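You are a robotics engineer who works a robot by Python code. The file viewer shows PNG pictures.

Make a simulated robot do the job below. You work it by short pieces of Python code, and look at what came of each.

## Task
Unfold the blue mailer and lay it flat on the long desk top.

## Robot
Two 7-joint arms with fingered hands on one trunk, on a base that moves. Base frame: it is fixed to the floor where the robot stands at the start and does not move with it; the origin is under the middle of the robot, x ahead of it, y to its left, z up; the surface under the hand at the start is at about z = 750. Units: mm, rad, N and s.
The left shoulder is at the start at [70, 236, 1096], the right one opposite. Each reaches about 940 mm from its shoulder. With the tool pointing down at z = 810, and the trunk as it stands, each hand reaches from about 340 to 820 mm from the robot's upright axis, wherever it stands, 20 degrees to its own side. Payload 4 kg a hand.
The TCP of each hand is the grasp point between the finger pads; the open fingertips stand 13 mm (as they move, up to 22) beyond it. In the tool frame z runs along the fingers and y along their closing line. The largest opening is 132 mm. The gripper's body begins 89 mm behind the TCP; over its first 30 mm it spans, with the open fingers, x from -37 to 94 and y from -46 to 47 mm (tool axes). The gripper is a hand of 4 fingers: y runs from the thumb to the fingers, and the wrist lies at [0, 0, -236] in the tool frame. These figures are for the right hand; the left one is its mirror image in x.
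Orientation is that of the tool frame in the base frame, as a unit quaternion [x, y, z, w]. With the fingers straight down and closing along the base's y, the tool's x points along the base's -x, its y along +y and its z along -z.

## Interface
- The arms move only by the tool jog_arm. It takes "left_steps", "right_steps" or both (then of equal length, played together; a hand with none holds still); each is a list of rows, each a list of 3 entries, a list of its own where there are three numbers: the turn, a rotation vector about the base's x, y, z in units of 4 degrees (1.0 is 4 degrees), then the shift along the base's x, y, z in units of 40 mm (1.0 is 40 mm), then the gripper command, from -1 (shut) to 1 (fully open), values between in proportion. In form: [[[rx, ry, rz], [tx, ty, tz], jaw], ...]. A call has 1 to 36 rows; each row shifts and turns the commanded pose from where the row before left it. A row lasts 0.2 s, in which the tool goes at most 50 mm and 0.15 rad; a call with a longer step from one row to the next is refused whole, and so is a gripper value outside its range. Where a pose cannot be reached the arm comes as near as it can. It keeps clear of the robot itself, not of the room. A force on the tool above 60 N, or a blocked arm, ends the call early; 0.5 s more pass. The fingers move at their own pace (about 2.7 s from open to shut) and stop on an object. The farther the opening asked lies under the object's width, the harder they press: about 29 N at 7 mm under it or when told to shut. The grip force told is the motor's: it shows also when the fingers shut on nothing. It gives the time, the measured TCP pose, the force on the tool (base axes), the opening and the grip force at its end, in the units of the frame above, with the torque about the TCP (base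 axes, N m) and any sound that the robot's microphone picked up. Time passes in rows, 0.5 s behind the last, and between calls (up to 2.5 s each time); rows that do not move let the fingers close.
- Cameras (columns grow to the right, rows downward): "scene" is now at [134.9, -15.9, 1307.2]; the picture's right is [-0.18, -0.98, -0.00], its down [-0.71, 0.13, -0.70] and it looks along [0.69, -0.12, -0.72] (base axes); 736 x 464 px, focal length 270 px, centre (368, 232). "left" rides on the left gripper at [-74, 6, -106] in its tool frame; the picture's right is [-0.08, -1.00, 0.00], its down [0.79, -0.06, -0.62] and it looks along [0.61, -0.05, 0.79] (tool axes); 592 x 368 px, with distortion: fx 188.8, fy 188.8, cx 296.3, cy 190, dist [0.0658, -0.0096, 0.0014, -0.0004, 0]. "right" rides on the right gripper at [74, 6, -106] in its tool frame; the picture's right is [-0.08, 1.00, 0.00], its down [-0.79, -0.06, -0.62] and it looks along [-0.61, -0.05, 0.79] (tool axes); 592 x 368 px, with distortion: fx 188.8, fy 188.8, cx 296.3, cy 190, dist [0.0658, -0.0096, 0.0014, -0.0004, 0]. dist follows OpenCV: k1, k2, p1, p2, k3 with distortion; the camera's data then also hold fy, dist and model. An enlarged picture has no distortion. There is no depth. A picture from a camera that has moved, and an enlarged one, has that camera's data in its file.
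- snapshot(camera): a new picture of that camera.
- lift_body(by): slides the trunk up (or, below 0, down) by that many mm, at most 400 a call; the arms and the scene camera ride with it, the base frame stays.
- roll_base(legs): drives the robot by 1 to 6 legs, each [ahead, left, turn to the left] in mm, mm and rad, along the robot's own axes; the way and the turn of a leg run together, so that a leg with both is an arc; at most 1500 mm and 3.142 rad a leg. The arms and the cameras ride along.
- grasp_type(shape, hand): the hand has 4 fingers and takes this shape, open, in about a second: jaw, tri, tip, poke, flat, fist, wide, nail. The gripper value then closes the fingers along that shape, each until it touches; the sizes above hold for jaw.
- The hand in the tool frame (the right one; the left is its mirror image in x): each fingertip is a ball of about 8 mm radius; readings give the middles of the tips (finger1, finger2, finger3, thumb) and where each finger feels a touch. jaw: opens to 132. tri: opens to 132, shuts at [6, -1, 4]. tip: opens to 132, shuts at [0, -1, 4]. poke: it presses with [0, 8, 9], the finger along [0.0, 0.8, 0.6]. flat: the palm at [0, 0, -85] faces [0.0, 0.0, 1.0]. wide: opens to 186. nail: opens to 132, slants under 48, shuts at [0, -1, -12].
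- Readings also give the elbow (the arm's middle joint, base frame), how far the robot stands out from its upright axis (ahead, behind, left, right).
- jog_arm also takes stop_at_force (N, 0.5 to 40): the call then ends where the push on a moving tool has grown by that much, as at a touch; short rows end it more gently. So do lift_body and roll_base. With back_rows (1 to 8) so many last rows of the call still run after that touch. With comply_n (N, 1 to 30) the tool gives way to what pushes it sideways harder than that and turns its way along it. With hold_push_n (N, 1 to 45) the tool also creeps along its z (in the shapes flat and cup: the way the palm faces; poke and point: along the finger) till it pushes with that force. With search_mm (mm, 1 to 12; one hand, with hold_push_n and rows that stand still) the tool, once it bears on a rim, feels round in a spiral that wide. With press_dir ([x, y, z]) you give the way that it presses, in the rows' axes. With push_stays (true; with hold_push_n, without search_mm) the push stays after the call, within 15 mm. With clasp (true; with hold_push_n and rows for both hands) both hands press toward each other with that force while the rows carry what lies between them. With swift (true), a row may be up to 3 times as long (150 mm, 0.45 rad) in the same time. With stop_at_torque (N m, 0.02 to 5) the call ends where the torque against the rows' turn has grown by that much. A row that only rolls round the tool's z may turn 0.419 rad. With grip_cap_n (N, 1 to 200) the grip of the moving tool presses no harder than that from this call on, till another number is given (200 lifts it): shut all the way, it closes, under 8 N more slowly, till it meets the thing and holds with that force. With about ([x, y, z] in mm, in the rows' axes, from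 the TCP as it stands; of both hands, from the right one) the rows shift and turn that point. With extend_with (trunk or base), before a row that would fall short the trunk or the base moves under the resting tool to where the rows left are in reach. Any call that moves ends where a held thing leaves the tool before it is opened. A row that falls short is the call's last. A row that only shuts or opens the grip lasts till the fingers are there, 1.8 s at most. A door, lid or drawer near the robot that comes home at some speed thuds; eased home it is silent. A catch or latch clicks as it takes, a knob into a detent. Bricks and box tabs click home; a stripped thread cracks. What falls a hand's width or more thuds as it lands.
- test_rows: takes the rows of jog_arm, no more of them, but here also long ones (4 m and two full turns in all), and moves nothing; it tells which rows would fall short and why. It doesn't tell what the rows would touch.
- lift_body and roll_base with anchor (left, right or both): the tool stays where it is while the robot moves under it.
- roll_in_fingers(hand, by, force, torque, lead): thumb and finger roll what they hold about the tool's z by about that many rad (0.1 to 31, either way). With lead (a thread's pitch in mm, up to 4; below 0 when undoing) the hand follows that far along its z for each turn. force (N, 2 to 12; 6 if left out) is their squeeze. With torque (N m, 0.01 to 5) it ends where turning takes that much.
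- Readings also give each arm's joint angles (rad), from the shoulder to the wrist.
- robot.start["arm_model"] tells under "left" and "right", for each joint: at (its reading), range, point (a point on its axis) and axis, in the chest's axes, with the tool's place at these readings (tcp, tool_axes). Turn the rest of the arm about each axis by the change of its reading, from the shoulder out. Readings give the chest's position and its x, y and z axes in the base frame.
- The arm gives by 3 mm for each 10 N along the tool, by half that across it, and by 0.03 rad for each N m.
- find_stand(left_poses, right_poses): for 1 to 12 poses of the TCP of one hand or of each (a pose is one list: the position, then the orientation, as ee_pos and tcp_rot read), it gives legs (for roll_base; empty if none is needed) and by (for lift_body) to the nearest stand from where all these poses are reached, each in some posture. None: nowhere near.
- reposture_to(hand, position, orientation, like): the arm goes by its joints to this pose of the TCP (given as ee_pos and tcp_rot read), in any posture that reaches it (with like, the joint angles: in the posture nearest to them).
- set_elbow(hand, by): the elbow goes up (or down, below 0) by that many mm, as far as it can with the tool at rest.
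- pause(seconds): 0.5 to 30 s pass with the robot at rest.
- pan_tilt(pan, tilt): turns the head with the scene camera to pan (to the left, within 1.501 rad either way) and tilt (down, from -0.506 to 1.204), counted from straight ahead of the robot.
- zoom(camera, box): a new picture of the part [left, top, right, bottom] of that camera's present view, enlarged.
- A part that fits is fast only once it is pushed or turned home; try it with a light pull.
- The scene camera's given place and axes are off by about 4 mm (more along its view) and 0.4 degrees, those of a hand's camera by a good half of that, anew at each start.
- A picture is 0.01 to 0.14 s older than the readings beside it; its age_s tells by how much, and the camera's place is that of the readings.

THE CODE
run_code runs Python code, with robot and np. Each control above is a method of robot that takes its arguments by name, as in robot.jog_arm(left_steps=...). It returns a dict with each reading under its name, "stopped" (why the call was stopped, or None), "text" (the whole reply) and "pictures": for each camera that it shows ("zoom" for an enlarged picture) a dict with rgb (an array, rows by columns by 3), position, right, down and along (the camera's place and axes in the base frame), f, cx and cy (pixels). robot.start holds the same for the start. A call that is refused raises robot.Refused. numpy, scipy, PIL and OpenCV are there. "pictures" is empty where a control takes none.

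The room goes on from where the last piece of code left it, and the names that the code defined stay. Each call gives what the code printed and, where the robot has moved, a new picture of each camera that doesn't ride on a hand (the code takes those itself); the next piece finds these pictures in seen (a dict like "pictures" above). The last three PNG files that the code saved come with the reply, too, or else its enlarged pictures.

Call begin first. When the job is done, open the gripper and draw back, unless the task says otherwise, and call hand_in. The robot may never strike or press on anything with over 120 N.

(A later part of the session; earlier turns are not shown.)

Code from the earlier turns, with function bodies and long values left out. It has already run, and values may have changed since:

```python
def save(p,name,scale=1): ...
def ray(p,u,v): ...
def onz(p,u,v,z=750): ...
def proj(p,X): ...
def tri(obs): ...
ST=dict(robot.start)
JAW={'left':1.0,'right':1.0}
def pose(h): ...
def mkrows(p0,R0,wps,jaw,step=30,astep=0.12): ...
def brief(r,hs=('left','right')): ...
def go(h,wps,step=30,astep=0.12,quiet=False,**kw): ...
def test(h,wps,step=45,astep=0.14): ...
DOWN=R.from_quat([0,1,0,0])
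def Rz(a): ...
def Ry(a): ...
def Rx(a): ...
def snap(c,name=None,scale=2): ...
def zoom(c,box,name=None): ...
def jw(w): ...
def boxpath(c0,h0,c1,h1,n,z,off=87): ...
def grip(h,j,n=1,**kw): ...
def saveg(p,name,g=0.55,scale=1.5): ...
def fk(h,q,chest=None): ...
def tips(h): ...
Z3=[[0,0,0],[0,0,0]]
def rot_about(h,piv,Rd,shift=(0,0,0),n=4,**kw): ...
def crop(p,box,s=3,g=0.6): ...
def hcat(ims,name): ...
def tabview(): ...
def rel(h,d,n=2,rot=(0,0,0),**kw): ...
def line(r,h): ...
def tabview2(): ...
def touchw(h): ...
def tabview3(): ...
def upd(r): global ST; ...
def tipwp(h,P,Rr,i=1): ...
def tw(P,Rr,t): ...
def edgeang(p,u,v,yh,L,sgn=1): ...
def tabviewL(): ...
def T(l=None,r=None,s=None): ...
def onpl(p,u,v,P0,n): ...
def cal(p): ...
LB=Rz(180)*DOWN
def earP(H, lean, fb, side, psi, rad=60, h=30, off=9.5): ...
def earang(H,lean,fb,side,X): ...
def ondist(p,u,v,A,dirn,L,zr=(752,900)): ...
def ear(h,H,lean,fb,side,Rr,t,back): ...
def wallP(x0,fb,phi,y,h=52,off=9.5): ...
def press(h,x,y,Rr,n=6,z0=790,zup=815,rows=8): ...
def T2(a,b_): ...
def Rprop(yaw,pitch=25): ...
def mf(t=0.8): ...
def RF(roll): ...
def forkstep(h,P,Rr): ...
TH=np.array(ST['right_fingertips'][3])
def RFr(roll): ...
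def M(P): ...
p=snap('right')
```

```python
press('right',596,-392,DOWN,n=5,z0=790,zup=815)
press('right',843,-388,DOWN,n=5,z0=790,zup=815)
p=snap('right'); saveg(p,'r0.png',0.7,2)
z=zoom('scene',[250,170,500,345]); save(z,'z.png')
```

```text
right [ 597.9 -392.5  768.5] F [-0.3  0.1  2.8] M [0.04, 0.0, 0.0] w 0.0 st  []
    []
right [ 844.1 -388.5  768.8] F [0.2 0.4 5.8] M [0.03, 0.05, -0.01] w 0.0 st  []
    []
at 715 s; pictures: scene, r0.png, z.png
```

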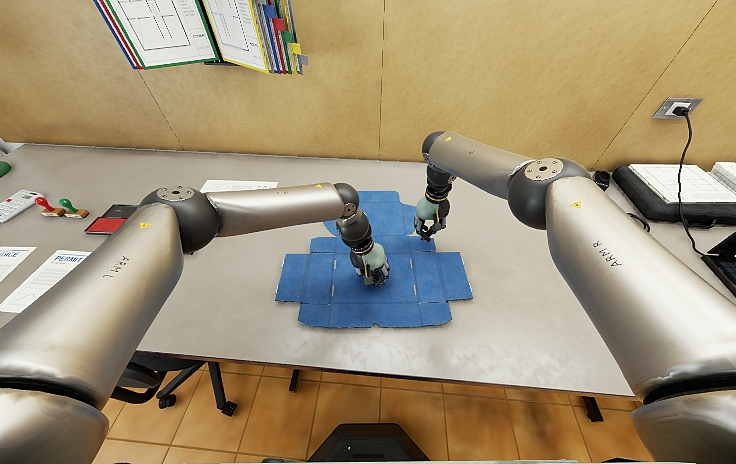

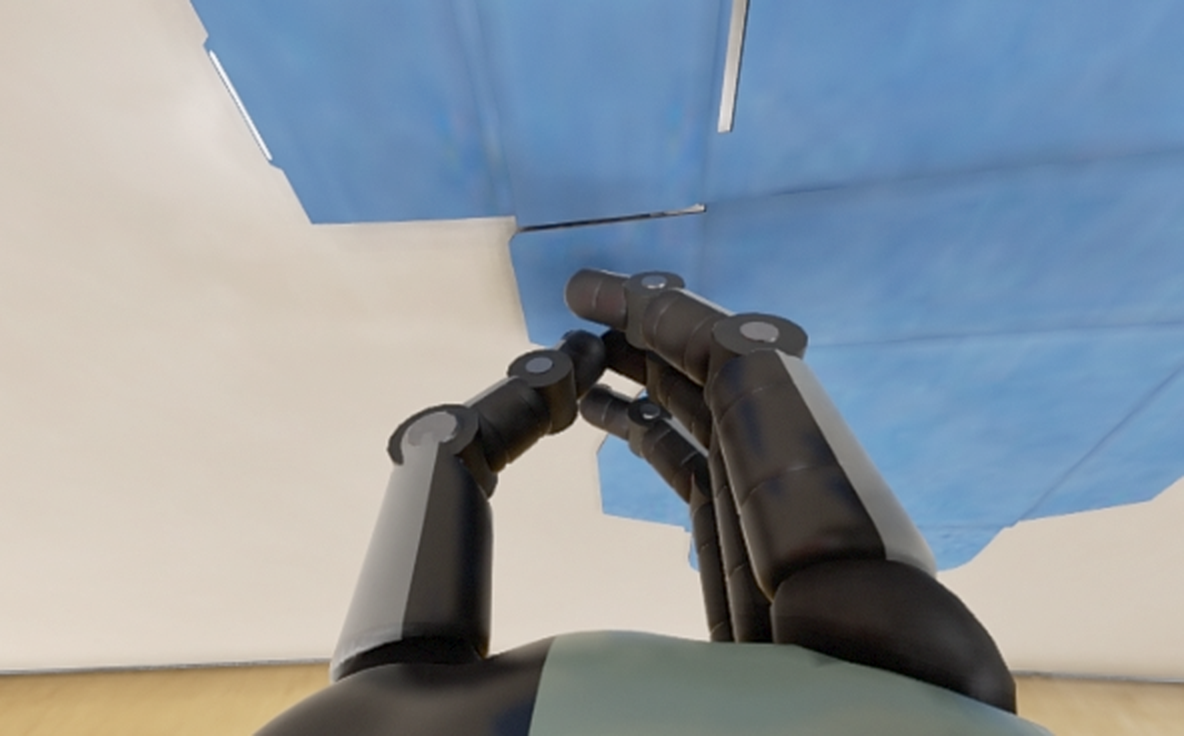

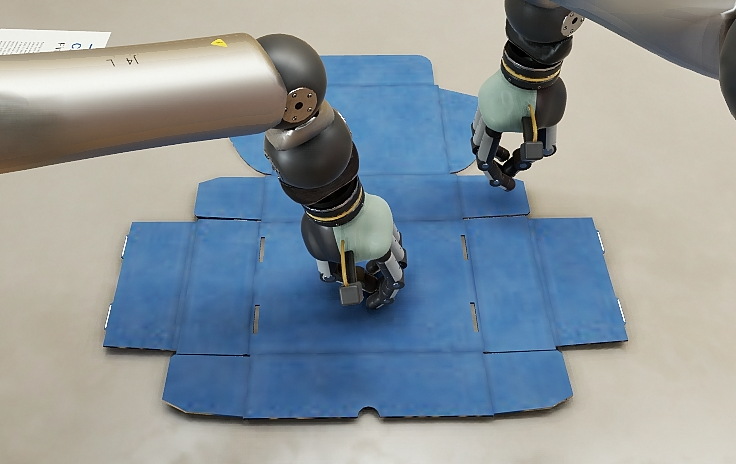

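```python
go('left',[([711,-228,800],pose('left')[1])],step=8)
go('left',[([690,-150,900],LB),([620,120,930],LB)],step=30)
press('right',843,-215,DOWN,n=6,z0=790,zup=815)
print(test('right',[([930,-215,815],DOWN),([930,-215,768],DOWN)])['text'])
z=zoom('scene',[250,170,500,345]); save(z,'z.png')
```

```text
t=716.7 stopped=None
  left pos [ 708.  -228.5  791.2] F [ 0.5 -0.5 -0.1] M [0.02, -0.01, -0.03] w 0.0 g 9.6
  left joints allow a turn about the tool's z of: [4.538, -2.094]
t=720.9 stopped=None
  left pos [621.3 121.1 931.6] F [ 0.   1.2 -0.3] M [0.0, 0.01, 0.04] w 0.0 g 10.3
  left joints allow a turn about the tool's z of: [4.014, -2.094]
right [ 838.  -230.4  800.4] F [-0.5 -0.9 -0.6] M [-0.05, 0.0, 0.01] w 0.0 st  []
    []
5 right hand would fall short: row 1, 2, 3, 4, 5 (row 1: joint 3 at its end (1 is at the shoulder); short by 31.0 mm and 0.0 rad; no clear posture reaches the last pose from here; it does with the base 100.0 mm ahead and 0.0 to the left and the trunk moved by -150.0; with extend_with the robot looks for a place from which the rows are in reach)
right fingertips at the last pose, as now bent (base frame): [[907.0, -216.0, 765.0], [930.0, -208.0, 762.0], [953.0, -216.0, 765.0], [930.0, -221.0, 766.0]]
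right hand would fall short: row 1, 2, 3, 4, 5 (row 1: joint 3 at its end (1 is at the shoulder); short by 31.0 mm and 0.0 rad; no clear posture reaches the last pose from here; it does with the base 100.0 mm ahead and 0.0 to the left and the trunk moved by -150.0; with extend_with the robot looks for a place from which the rows are in reach)
right fingertips at the last pose, as now bent (base frame): [[907.0, -216.0, 765.0], [930.0, -208.0, 762.0], [953.0, -216.0, 765.0], [930.0, -221.0, 766.0]]
at 726 s; pictures: scene, z.png
```

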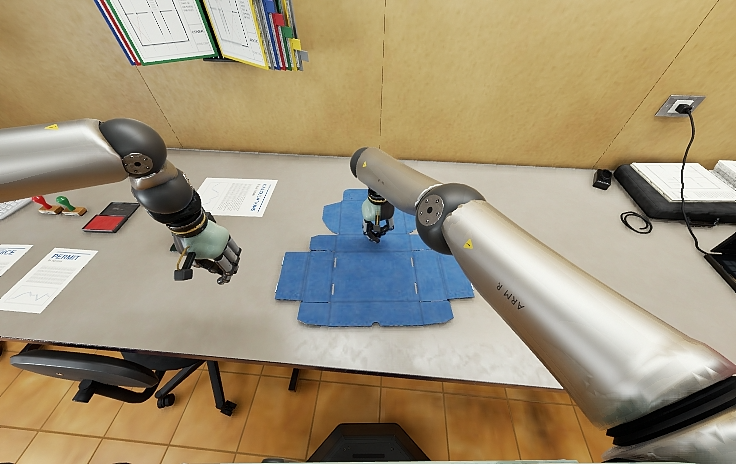

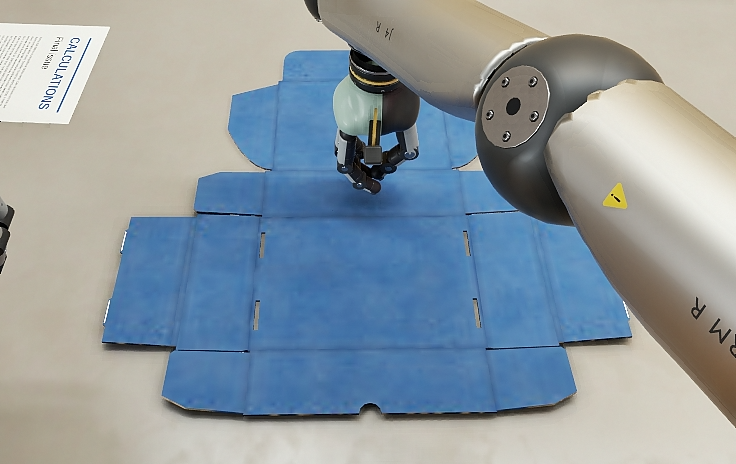

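```python
print(ST['right_joints'] if 'right_joints' in ST else [k for k in ST])
print({k:v for k,v in ST.items() if 'joint' in k or 'elbow' in k or 'chest' in k})
for j in robot.start['arm_model']['right']['joints'] if 'joints' in robot.start['arm_model']['right'] else []: print(j)
go('right',[([780,-380,880],DOWN)],step=25)
print({k:v for k,v in ST.items() if 'joint' in k or 'elbow' in k or 'chest' in k})
```

```text
['stopped', 'text', 'clock', 'left_ee_pos', 'left_tcp_rot', 'left_contact_force', 'left_moment', 'left_gripper_width', 'left_gripper_force', 'left_shape', 'left_fingertips', 'left_joint angles', 'left_elbow', 'right_ee_pos', 'right_tcp_rot', 'right_contact_force', 'right_moment', 'right_gripper_width', 'right_gripper_force', 'right_shape', 'right_fingertips', 'right_joint angles', 'right_elbow', 'trunk travel left (down, up)', 'robot x, y, heading', 'stands out', 'chest position', 'chest axes', 'head pan, tilt', 'pictures', 'arm_model', "left joints allow a turn about the tool's z of", "right joints allow a turn about the tool's z of", 'left_mean force', 'right_mean force', 'stopped in row 7 (right hand)', 'right_still pressing with', 'left hand out of reach, approached as far as the arm can', 'stopped in row 3 (left hand)', 'left_still pressing with', 'stopped in row 2 (right hand)', 'stopped in row 2 (left hand)', 'stopped in row 17 (left hand)', 'stopped in row 5 (left hand)', 'stopped in row 6 (left hand)', 'stopped in row 5 (right hand)', 'right hand out of reach, approached as far as the arm can']
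{'left_joint angles': [2.023, 1.004, -2.107, 2.009, -1.332, 0.145, 0.956], 'left_elbow': [413.2, 312.4, 1306.0], 'right_joint angles': [1.478, -0.302, -2.552, 0.351, -0.998, 0.824, 0.962], 'right_elbow': [544.5, -315.0, 1172.6], 'chest position': [155.0, -199.9, 1229.5], 'chest axes': [[1.0, 0.0008, -0.0039], [-0.0008, 1.0, -0.0017], [0.0039, 0.0017, 1.0]], "left joints allow a turn about the tool's z of": [4.014, -2.094], "right joints allow a turn about the tool's z of": [2.094, -4.014]}
t=728.8 stopped=None
  right pos [ 779.8 -381.4  879.8] F [ 0.2  1.  -0.9] M [0.01, 0.0, -0.03] w 0.0 g 9.8
  right joints allow a turn about the tool's z of: [2.094, -4.189]
{'left_joint angles': [2.035, 1.005, -2.108, 2.011, -1.335, 0.154, 0.955], 'left_elbow': [411.6, 312.9, 1306.0], 'right_joint angles': [1.768, 0.386, -2.054, 1.285, -1.218, 0.288, 0.909], 'right_elbow': [547.7, -542.5, 1275.7], 'chest position': [155.1, -199.6, 1222.8], 'chest axes': [[1.0, 0.0008, -0.0038], [-0.0008, 1.0, -0.0007], [0.0038, 0.0007, 1.0]], "left joints allow a turn about the tool's z of": [4.014, -2.094], "right joints allow a turn about the tool's z of": [2.094, -4.189]}
at 729 s; pictures: scene
```

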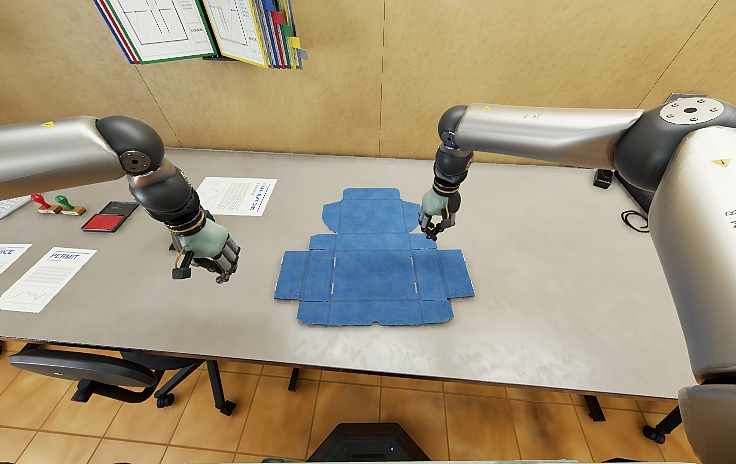

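```python
print(ST['stands out'],ST['trunk travel left (down, up)'])
grip('right',1,6)
Rv=Rz(70)*DOWN
print(test('right',[([760,-520,880],Rz(35)*DOWN),([760,-560,830],Rv)])['text'])
go('right',[([760,-520,880],Rz(35)*DOWN),([760,-560,830],Rv)],step=25)
pA=snap('right'); saveg(pA,'rA.png',0.7,2)
```

```text
[683.0, 288.0, 596.0, 424.0] [-701.0, 239.0]
t=730.8 stopped=None
  right pos [ 780.1 -381.3  879.8] F [-1.1  0.2  0.5] M [-0.02, 0.01, 0.0] w 131.6 g 0.0
  left_mean force: [0.0, -0.13, -0.02]
  right_mean force: [0.07, 0.16, -0.09]
  right joints allow a turn about the tool's z of: [2.094, -4.189]
10 every row is in reach
right fingertips at the last pose, as now bent (base frame): [[683.0, -555.0, 824.0], [691.0, -533.0, 825.0], [698.0, -512.0, 825.0], [831.0, -584.0, 825.0]]
every row is in reach
right fingertips at the last pose, as now bent (base frame): [[683.0, -555.0, 824.0], [691.0, -533.0, 825.0], [698.0, -512.0, 825.0], [831.0, -584.0, 825.0]]
t=734.3 stopped=None
  right pos [ 759.7 -559.6  830.8] F [-0.3  1.1  0.1] M [-0.04, 0.0, -0.02] w 131.6 g 0.0
  right joints allow a turn about the tool's z of: [3.665, -2.443]
at 734 s; pictures: scene, rA.png
```

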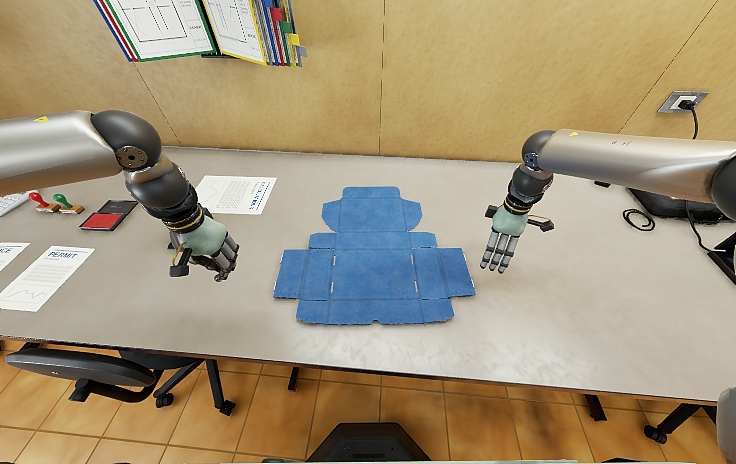

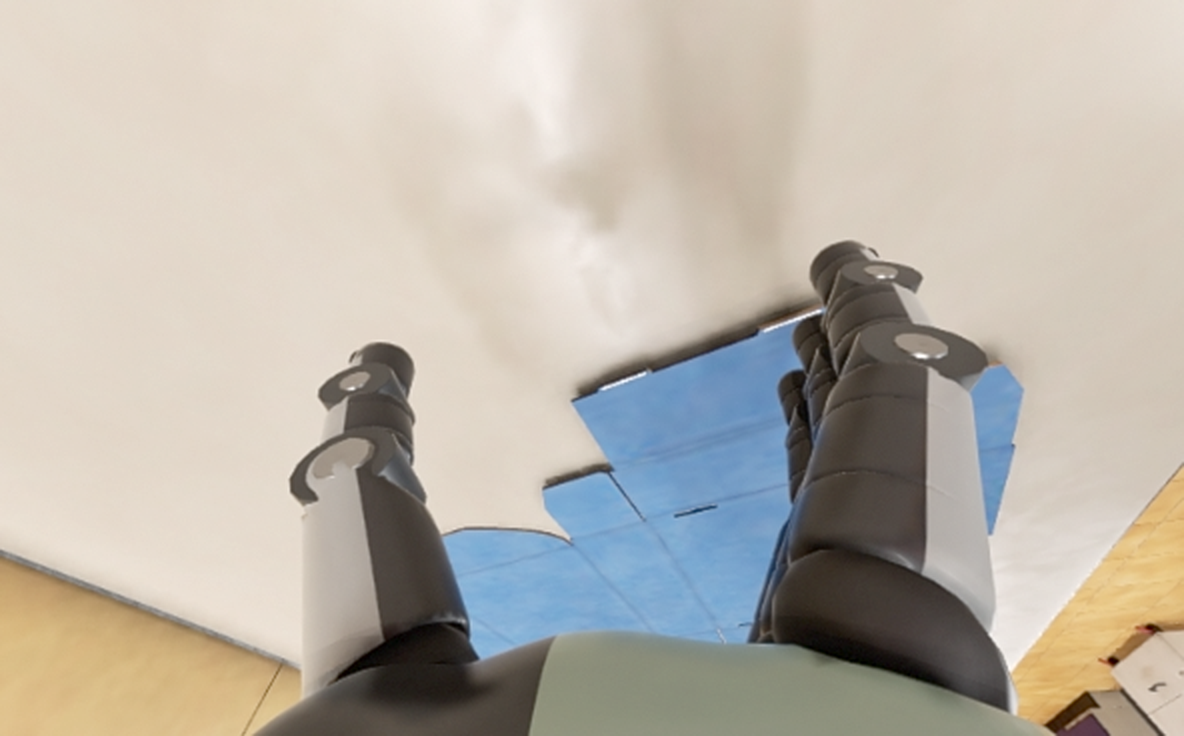

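```python
Rlow=Rx(45)*Rz(90)*DOWN
w=[([780,-560,840],Rx(20)*Rz(90)*DOWN),([780,-540,800],Rlow)]
print(test('right',w)['text'][:60])
go('right',w,step=20,stop_at_force=8)
pB=snap('right'); 
im=pB['rgb'][::-1,::-1].copy()
from PIL import Image
Image.fromarray(im).resize((1184,736),Image.BICUBIC).save('rB.png')
print(pB['position'],pB['along'])
```

```text
8 every row is in reach
right fingertips at the last pose, as now bent (base frame): [[706.0, -551.0, 778.0], [706.0, -536.0, 795.0], [706.0, -519.0, 812.0], [855.0, -537.0, 796.0]]
every row is in reach
right fingertips at the last pose, as 
t=737.6 stopped=None
  right pos [ 779.5 -540.1  798.2] F [-0.3  0.2  0.2] M [0.0, 0.0, -0.01] w 131.6 g 0.0
  right joints allow a turn about the tool's z of: [4.538, -2.618]
[ 774.7 -667.7  821.8] [ 0.   1.  -0.1]
at 738 s; pictures: scene, rB.png
```

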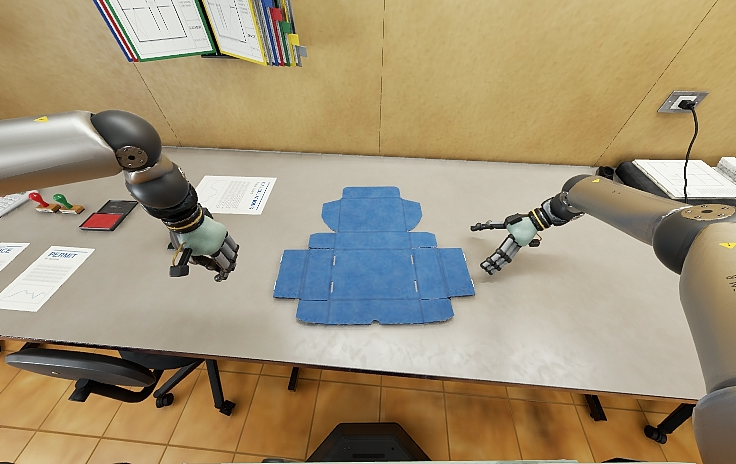

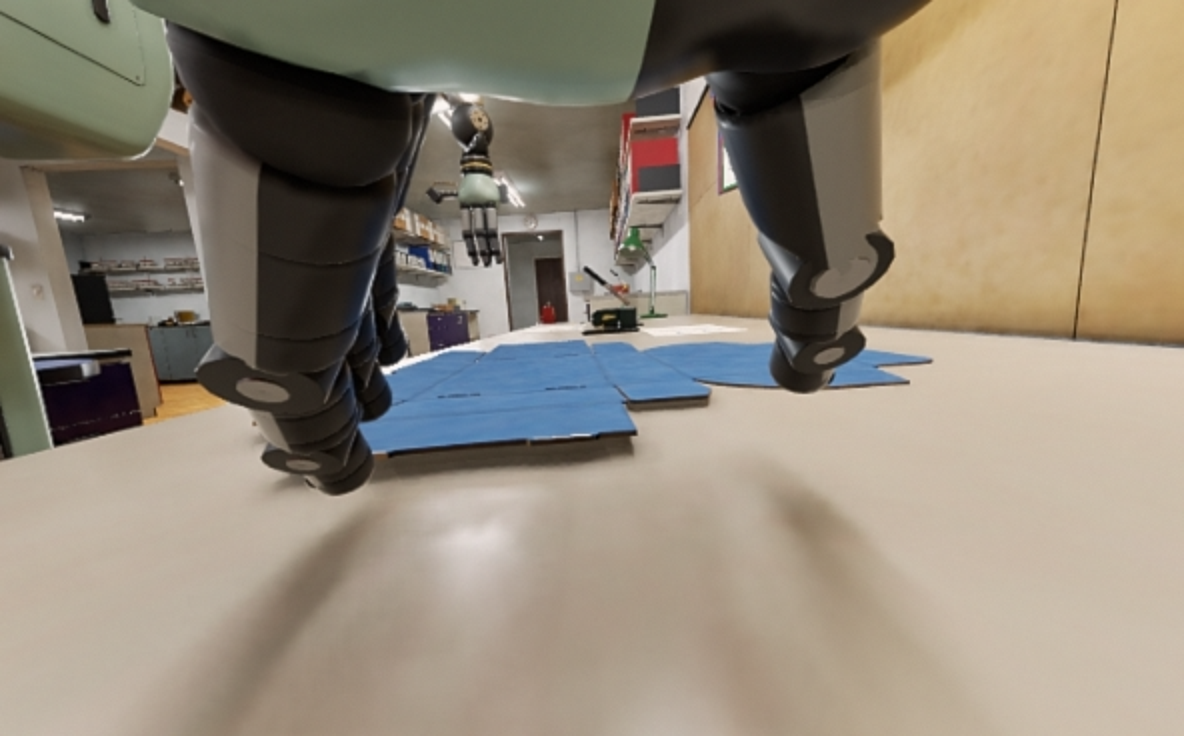

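```python
zB=zoom('right',[250,120,430,215])
Image.fromarray(zB['rgb'][::-1,::-1].copy()).resize((zB['rgb'].shape[1]*2,zB['rgb'].shape[0]*2),Image.BICUBIC).save('zB.png')
zB2=zoom('right',[110,130,290,225])
Image.fromarray(zB2['rgb'][::-1,::-1].copy()).resize((zB2['rgb'].shape[1]*2,zB2['rgb'].shape[0]*2),Image.BICUBIC).save('zB2.png')
zS=zoom('scene',[260,175,490,335]); saveg(zS,'zS.png',0.8,2)
print(zB['rgb'].shape,zS['rgb'].shape)
```

```text
(373, 592, 3) (464, 736, 3)
at 738 s; pictures: zB.png, zB2.png, zS.png
```

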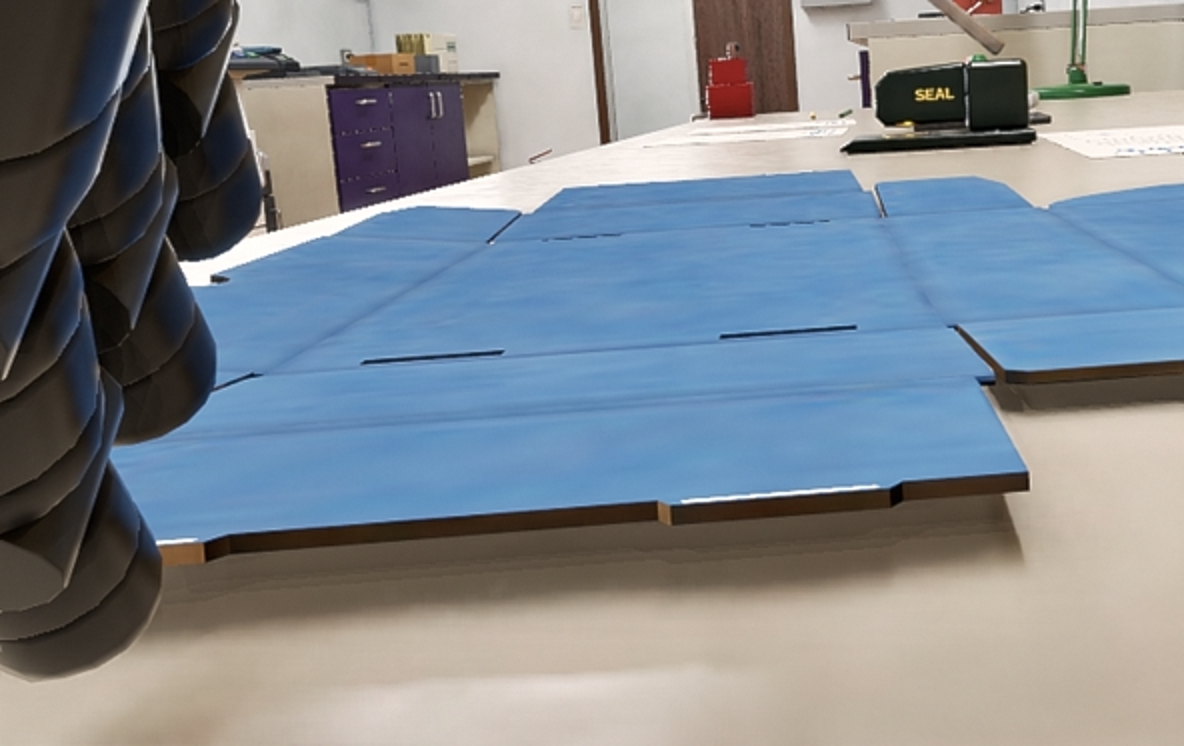

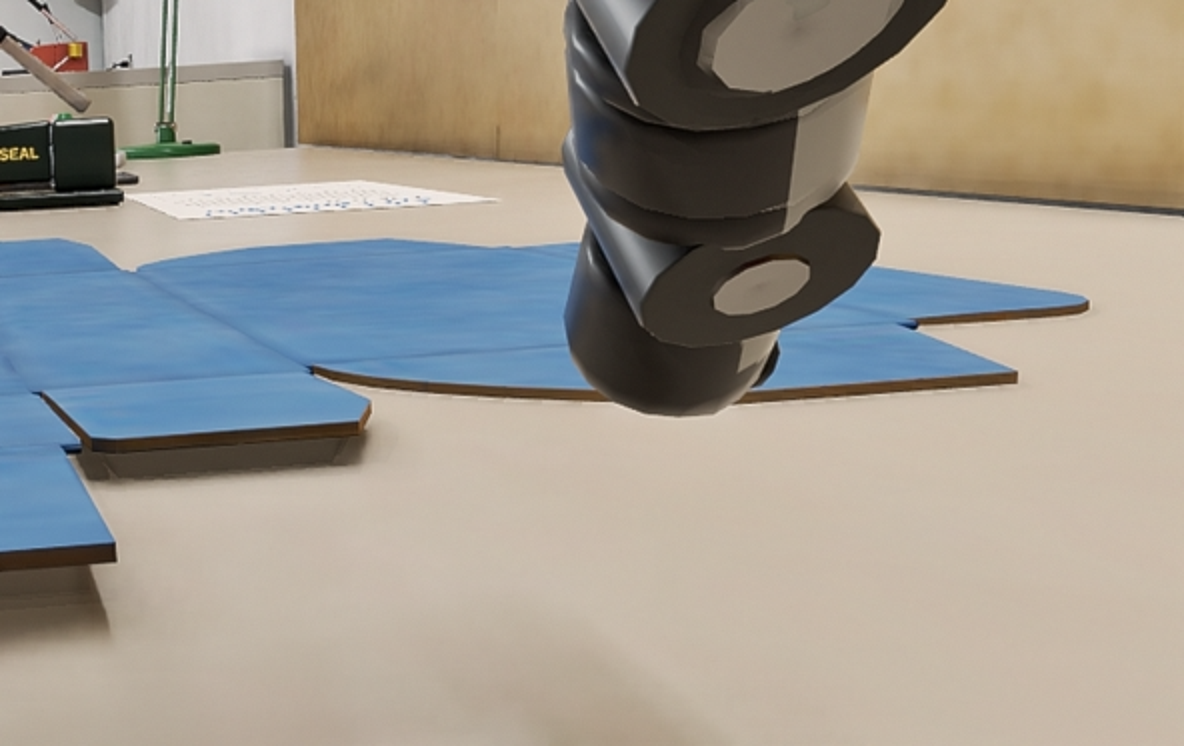

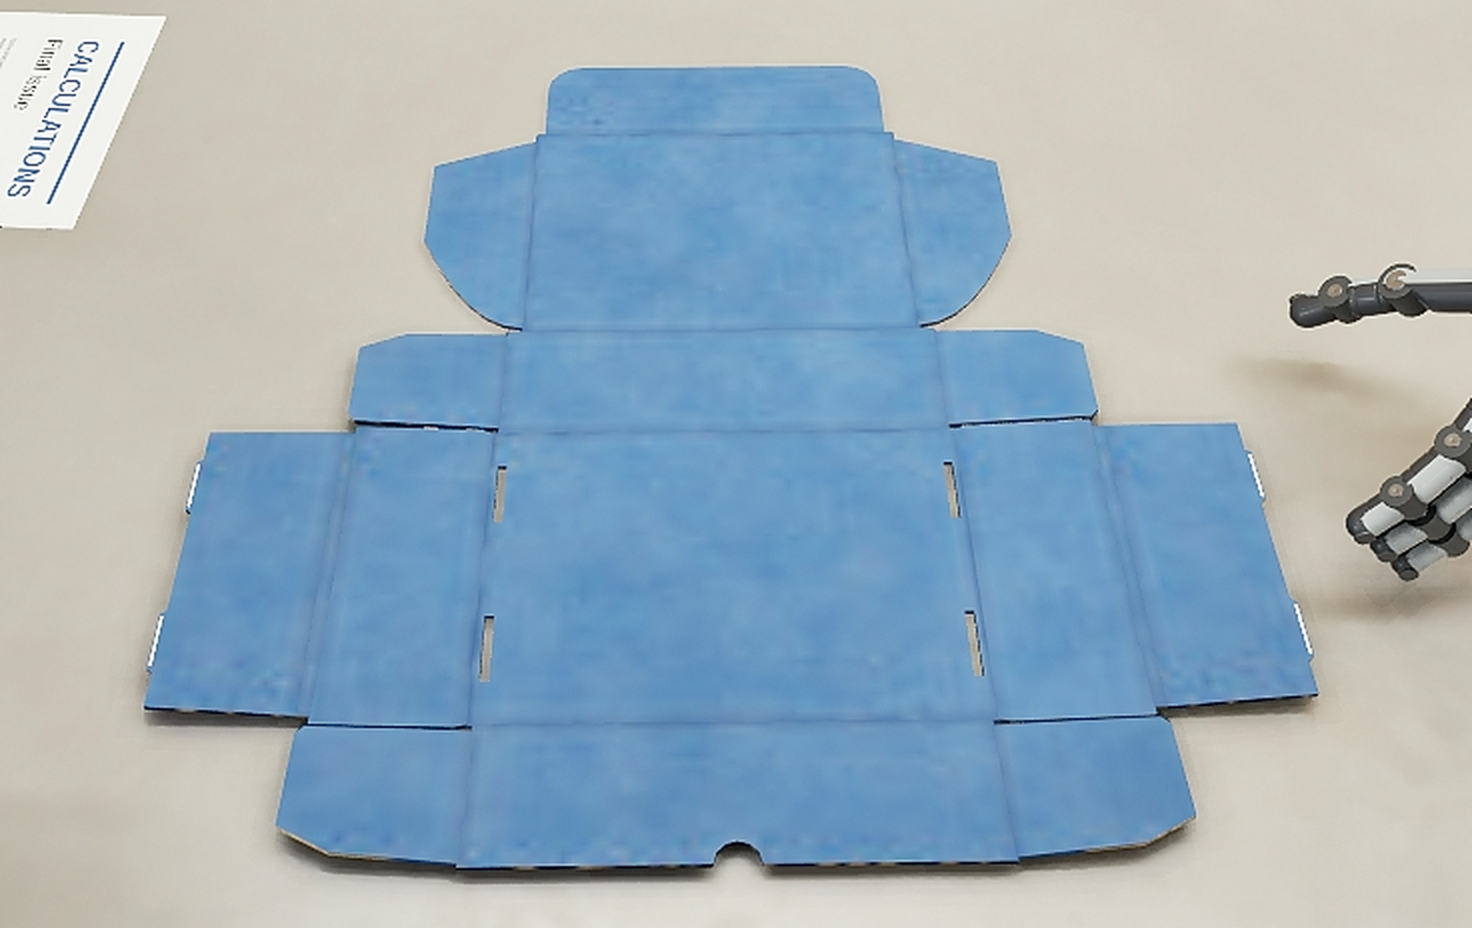

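```python
def fl(z,u,v,s=2): 
    H,W=z['rgb'].shape[:2]; return (z,W-u/s-0.5,H-v/s-0.5)
S=cal(zS)
pts={'R free back corner':(fl(zB,1029,472),(S,1238/2,423/2)),
'R ridge back':(fl(zB,978,378),(S,1097/2,424/2)),
'R floor back corner':(fl(zB,952,326),(S,951/2,427/2)),
'R floor front corner':(fl(zB,260,374),(S,997/2,720/2)),
'R back ear far':(fl(zB2,371,403),(S,1083/2,342/2)),
'R dust':(fl(zB2,1017,371),(S,997/2,162/2)),
'L free back':(fl(zB,850,170),(S,210/2,433/2)),
'L free front':(fl(zB,564,189),(S,146/2,707/2)),
'L floor back':(fl(zB,885,217),(S,499/2,430/2)),
'L floor front':(fl(zB,488,243),(S,470/2,727/2)),
'L front ear':(fl(zB,419,207),(S,276/2,826/2)),
'L front wall':(fl(zB,330,237),(S,457/2,864/2)),
'L back ear':(fl(zB,877,183),(S,350/2,412/2)),
'L dust':(fl(zB2,388,238),(S,434/2,166/2)),
}
for k,o in pts.items(): print(k,*tri(list(o)))
```

```text
R free back corner [ 803.8 -490.   762.5] [0.5, 0.5]
R ridge back [ 806.4 -415.9  758.4] [0.6, 0.6]
R floor back corner [ 809.4 -338.5  753. ] [1.4, 1.4]
R floor front corner [ 633.4 -341.6  754.4] [1.1, 1.1]
R back ear far [ 865.5 -417.9  761.5] [3.5, 3.5]
R dust [1022.6 -391.8  752.6] [3.7, 3.7]
L free back [797.4  57.  765.3] [2.5, 2.5]
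L free front [636.7  53.9 765.3] [1.1, 1.1]
L floor back [807.1 -94.4 754.6] [2.2, 2.2]
L floor front [630.5 -95.6 755.4] [0.0, 0.0]
L front ear [577.9 -17.  766.6] [0.2, 0.2]
L front wall [562.5 -97.3 762.6] [0.0, 0.0]
L back ear [809.9 -15.3 764.3] [0.7, 0.7]
L dust [1017.6  -36.9  754.6] [4.2, 4.2]
at 738 s; pictures: none, as the robot has not moved
```

```python
RL=Rx(-15)*LB
w=[([700,-200,880],RL),([715,-362,800],RL)]
print(test('left',w+[([715,-362,767],RL)])['text'][:200])
```

```text
14 every row is in reach
left fingertips at the last pose, as now bent (base frame): [[692.0, -362.0, 765.0], [715.0, -372.0, 763.0], [738.0, -362.0, 764.0], [715.0, -359.0, 766.0]]
every row is in reach
left fingertips at the last pose, as now bent (base frame): [[692.0, -362.0, 765.0], [715.0, -372.0, 763.0], [738.0, -362.0, 764.0], [715.0, -359.0, 766.0]]
at 738 s; pictures: scene
```

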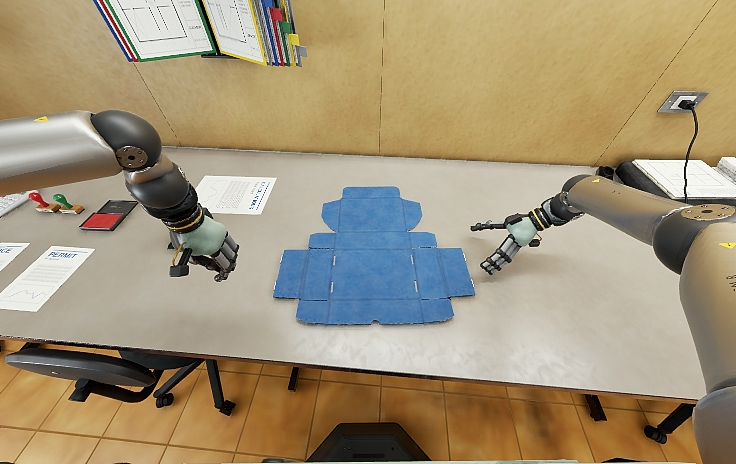

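```python
def flipimg(z,s=2): return Image.fromarray(z['rgb'][::-1,::-1].copy()).resize((z['rgb'].shape[1]*s,z['rgb'].shape[0]*s),Image.BICUBIC)
go('left',[([700,-200,880],RL),([715,-350,800],RL)],step=30,quiet=True)
go('left',[([715,-350,766],RL)],step=5,stop_at_force=4)
r=upd(robot.jog_arm(left_steps=[Z3+[JAW['left']]]*15,hold_push_n=15,press_dir=[0,0,-1],push_stays=True)); line(r,'left')
robot.pause(seconds=15)
z1=zoom('right',[250,120,430,215]); flipimg(z1).save('z1.png')
go('left',[([715,-350,800],RL)],step=8,quiet=True)
go('left',[([700,-250,880],RL)],step=25,quiet=True)
robot.pause(seconds=2)
z2=zoom('right',[250,120,430,215]); flipimg(z2).save('z2.png')
print(zB['position'],z1['position'],z2['position'])
```

```text
t=744.6 stopped=None
  left pos [ 714.  -350.3  766. ] F [ 0.3 -0.5  1.4] M [0.02, 0.0, 0.0] w 0.0 g 10.2
  left joints allow a turn about the tool's z of: [4.712, -2.618]
left [ 715.8 -349.9  765.3] F [-2.2  0.3 14.7] M [-0.15, 0.03, -0.01] w 0.0 st  []
[ 774.7 -667.7  821.8] [ 772.8 -667.4  822.1] [ 774.9 -668.7  821.6]
at 768 s; pictures: scene, z1.png, z2.png
```

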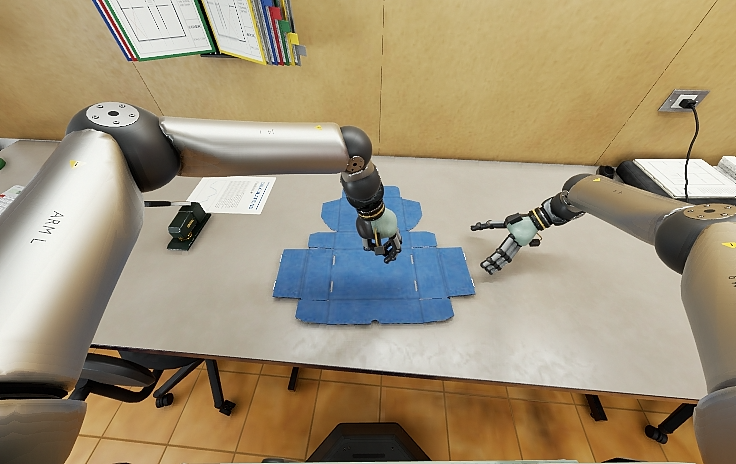

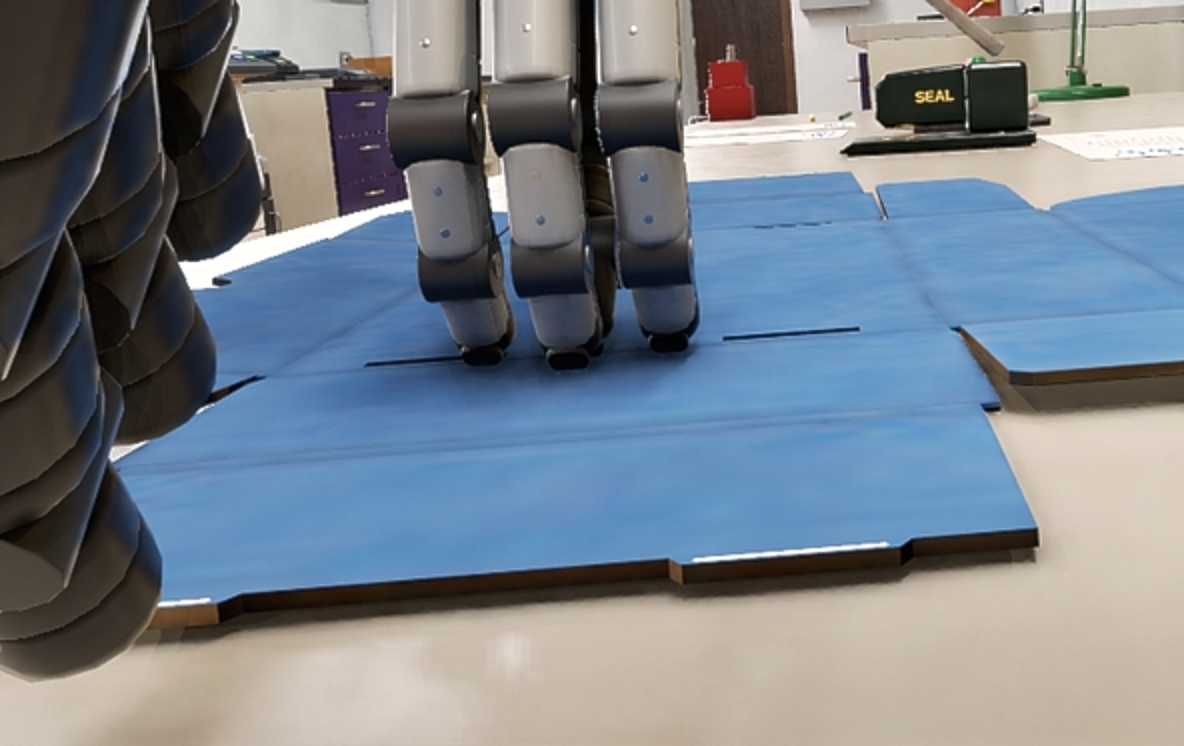

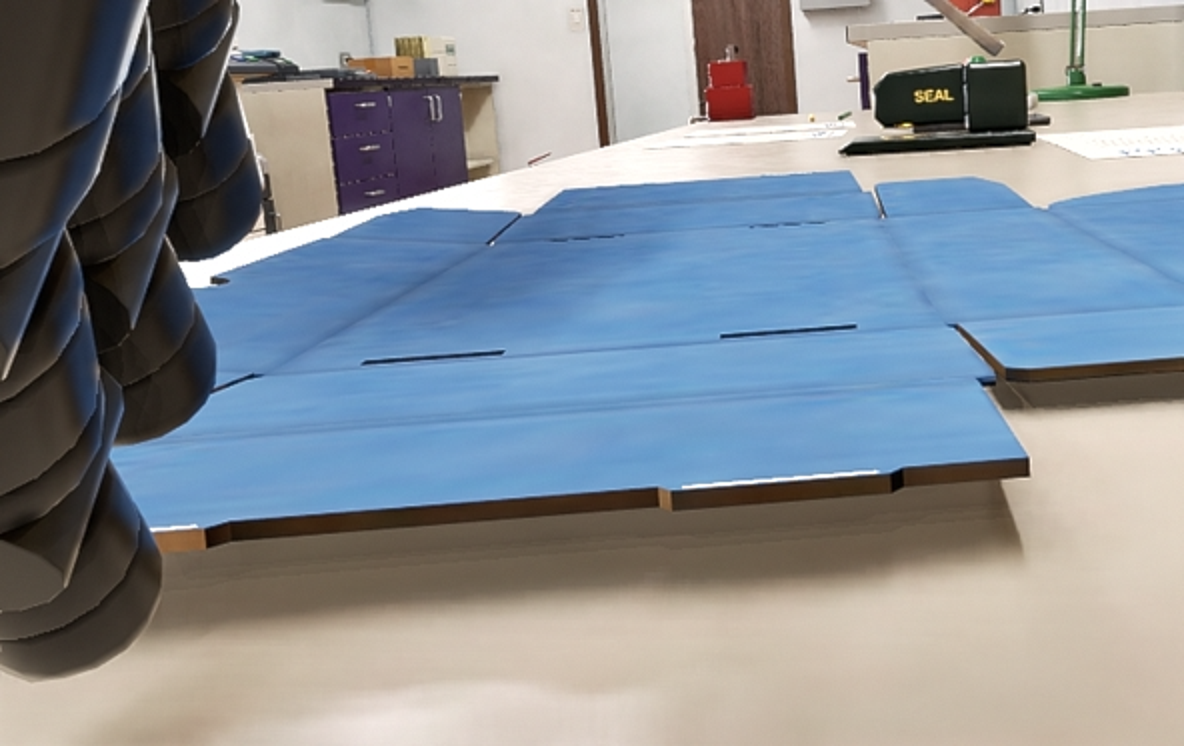

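```python
def edge(z):
    im=z['rgb'][::-1,::-1].astype(float)
    out=[]
    for c in (200,300,490):
        col=im[:,c-3:c+4].mean(1); b=col[:,2]-col[:,0]
        idx=np.where(b[150:]>25)[0].max()+150
        out.append(int(idx))
    return out
print(edge(zB),edge(z1),edge(z2))
for i in range(3):
    robot.pause(seconds=30)
    z3=zoom('right',[250,120,430,215]); print(edge(z3),z3['position'])
flipimg(z3).save('z3.png')
```

```text
[260, 252, 237] [290, 281, 266] [253, 245, 230]
[253, 245, 230] [ 774.8 -668.7  821.6]
[253, 245, 230] [ 774.8 -668.7  821.6]
[253, 245, 230] [ 774.9 -668.7  821.6]
at 858 s; pictures: scene, z3.png
```

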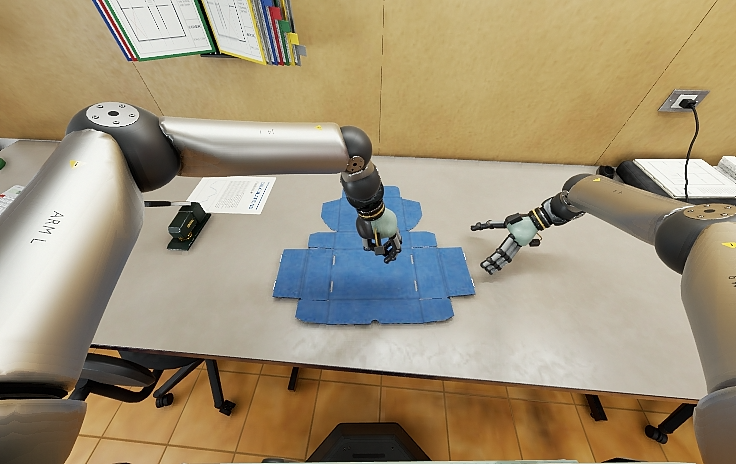

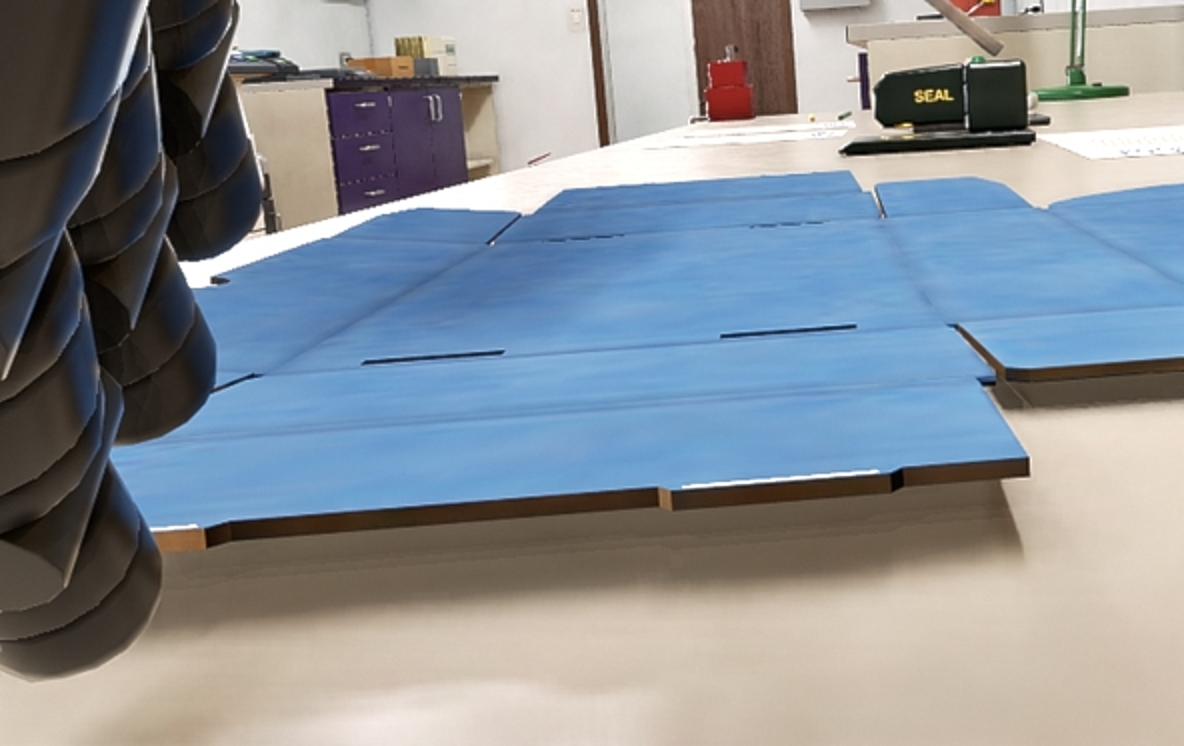

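```python
go('right',[([780,-600,815],Rlow)],step=20,quiet=True)
for (x,y) in ((715,-462),(590,-215)):
    t=test('left',[([x,y,830],RL),([x,y,767],RL)])['text']
    if not t.startswith('every'): print('skip',x,y); continue
    press('left',x,y,RL,n=5,z0=790,zup=820)
for (x,y) in ((594,-38),(715,30),(843,-40)):
    t=test('left',[([x,y,830],LB),([x,y,767],LB)])['text']
    if not t.startswith('every'): print('skip',x,y); continue
    press('left',x,y,LB,n=5,z0=790,zup=820)
go('left',[([700,-40,900],LB)],step=25)
```

```text
7 left hand would fall short: row 5, 6, 7 (row 5: joint 2 at its end (1 is at the shoulder); short by 33.0 mm and 0.0 rad; no clear posture reaches the last pose from here; it does with the base 100.0 mm ahead and 0.0 to the left; it does with the tool turned by [-0.192, -0.175, 0.052] rad about the base axes; with extend_with the robot looks for a place from which the rows are in reach)
left fingertips at the last pose, as now bent (base frame): [[692.0, -462.0, 764.0], [715.0, -472.0, 762.0], [738.0, -462.0, 764.0], [715.0, -459.0, 765.0]]
skip 715 -462
5 every row is in reach
left fingertips at the last pose, as now bent (base frame): [[567.0, -215.0, 764.0], [590.0, -225.0, 762.0], [613.0, -215.0, 764.0], [590.0, -212.0, 765.0]]
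left [ 589.4 -216.3  766. ] F [-0.1  0.   4.2] M [-0.06, -0.03, -0.02] w 0.0 st  []
    []
6 every row is in reach
left fingertips at the last pose, as now bent (base frame): [[571.0, -36.0, 764.0], [594.0, -45.0, 760.0], [617.0, -36.0, 764.0], [594.0, -33.0, 766.0]]
left [595.1 -39.4 769.4] F [ 0.5 -0.5  4.6] M [-0.04, 0.0, -0.02] w 0.0 st  []
    []
6 every row is in reach
left fingertips at the last pose, as now bent (base frame): [[691.0, 30.0, 763.0], [714.0, 21.0, 759.0], [737.0, 30.0, 763.0], [714.0, 33.0, 765.0]]
left [714.2  29.7 768.8] F [0.1 0.  4.6] M [-0.02, 0.04, 0.02] w 0.0 st  []
    []
6 every row is in reach
left fingertips at the last pose, as now bent (base frame): [[820.0, -39.0, 763.0], [843.0, -48.0, 759.0], [866.0, -39.0, 763.0], [843.0, -36.0, 765.0]]
left [842.1 -39.8 768.8] F [ 1.  -0.7  4.5] M [-0.09, -0.01, 0.04] w 0.0 st  []
    []
t=891.2 stopped=None
  left pos [700.8 -39.3 900. ] F [-0.1 -0.2 -0.5] M [0.0, 0.02, 0.02] w 0.0 g 10.2
  left joints allow a turn about the tool's z of: [4.363, -1.92]
at 891 s; pictures: scene
```

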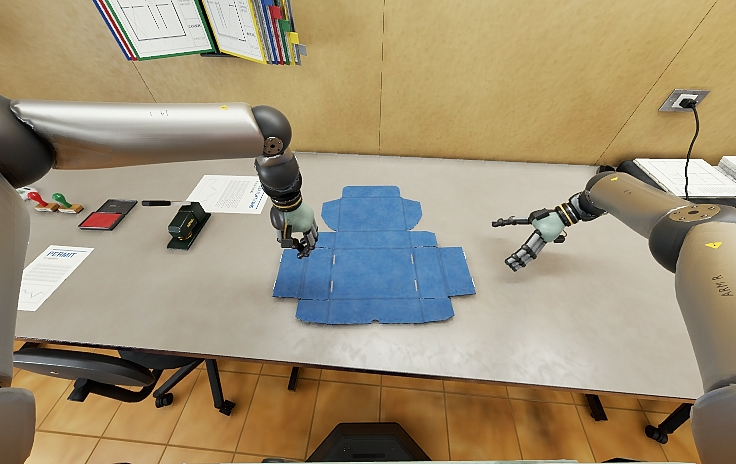

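```python
go('left',[([600,100,930],LB)],step=30,quiet=True)
go('right',[([770,-580,870],Rx(20)*Rz(90)*DOWN),([740,-520,880],Rz(45)*DOWN),([715,-480,860],DOWN)],step=25,quiet=True)
grip('right',-1,12,grip_cap_n=10)
press('right',715,-470,DOWN,n=5,z0=790,zup=820)
grip('right',1,4)
go('right',[([720,-500,870],DOWN),([740,-520,880],Rz(45)*DOWN),([700,-560,840],Rx(20)*Rz(90)*DOWN)],step=25,quiet=True)
go('right',[([690,-540,800],Rlow)],step=20,stop_at_force=8)
pC=snap('right'); flipimg(pC).save('pC.png')
zC=zoom('right',[200,115,400,215]); flipimg(zC).save('zC.png')
zS=zoom('scene',[260,175,490,335]); saveg(zS,'zS.png',0.8,2)
```

```text
t=905.2 stopped=None
  right pos [ 713.6 -481.1  859.2] F [-0.3  0.3  0. ] M [0.0, 0.0, -0.03] w 0.0 g 10.0
  left_mean force: [-0.13, 0.1, 0.02]
  right_mean force: [0.04, 0.0, -0.06]
  right joints allow a turn about the tool's z of: [2.094, -4.014]
right [ 715.2 -471.   766.9] F [-1.4 -0.2  4.5] M [0.06, 0.03, 0.01] w 0.0 st  []
    []
t=912.8 stopped=None
  right pos [ 716.7 -469.4  819.3] F [ 0.  -1.4 -0.3] M [0.01, 0.0, 0.03] w 131.8 g 0.1
  left_mean force: [0.14, -0.18, -0.12]
  right_mean force: [-0.05, 0.18, 0.02]
  right joints allow a turn about the tool's z of: [2.269, -4.014]
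t=919.4 stopped=None
  right pos [ 691.  -540.3  798.8] F [-0.2 -0.3  0.5] M [0.0, 0.02, -0.02] w 131.9 g 0.1
  right joints allow a turn about the tool's z of: [4.538, -2.094]
at 919 s; pictures: scene, pC.png, zC.png, zS.png
```

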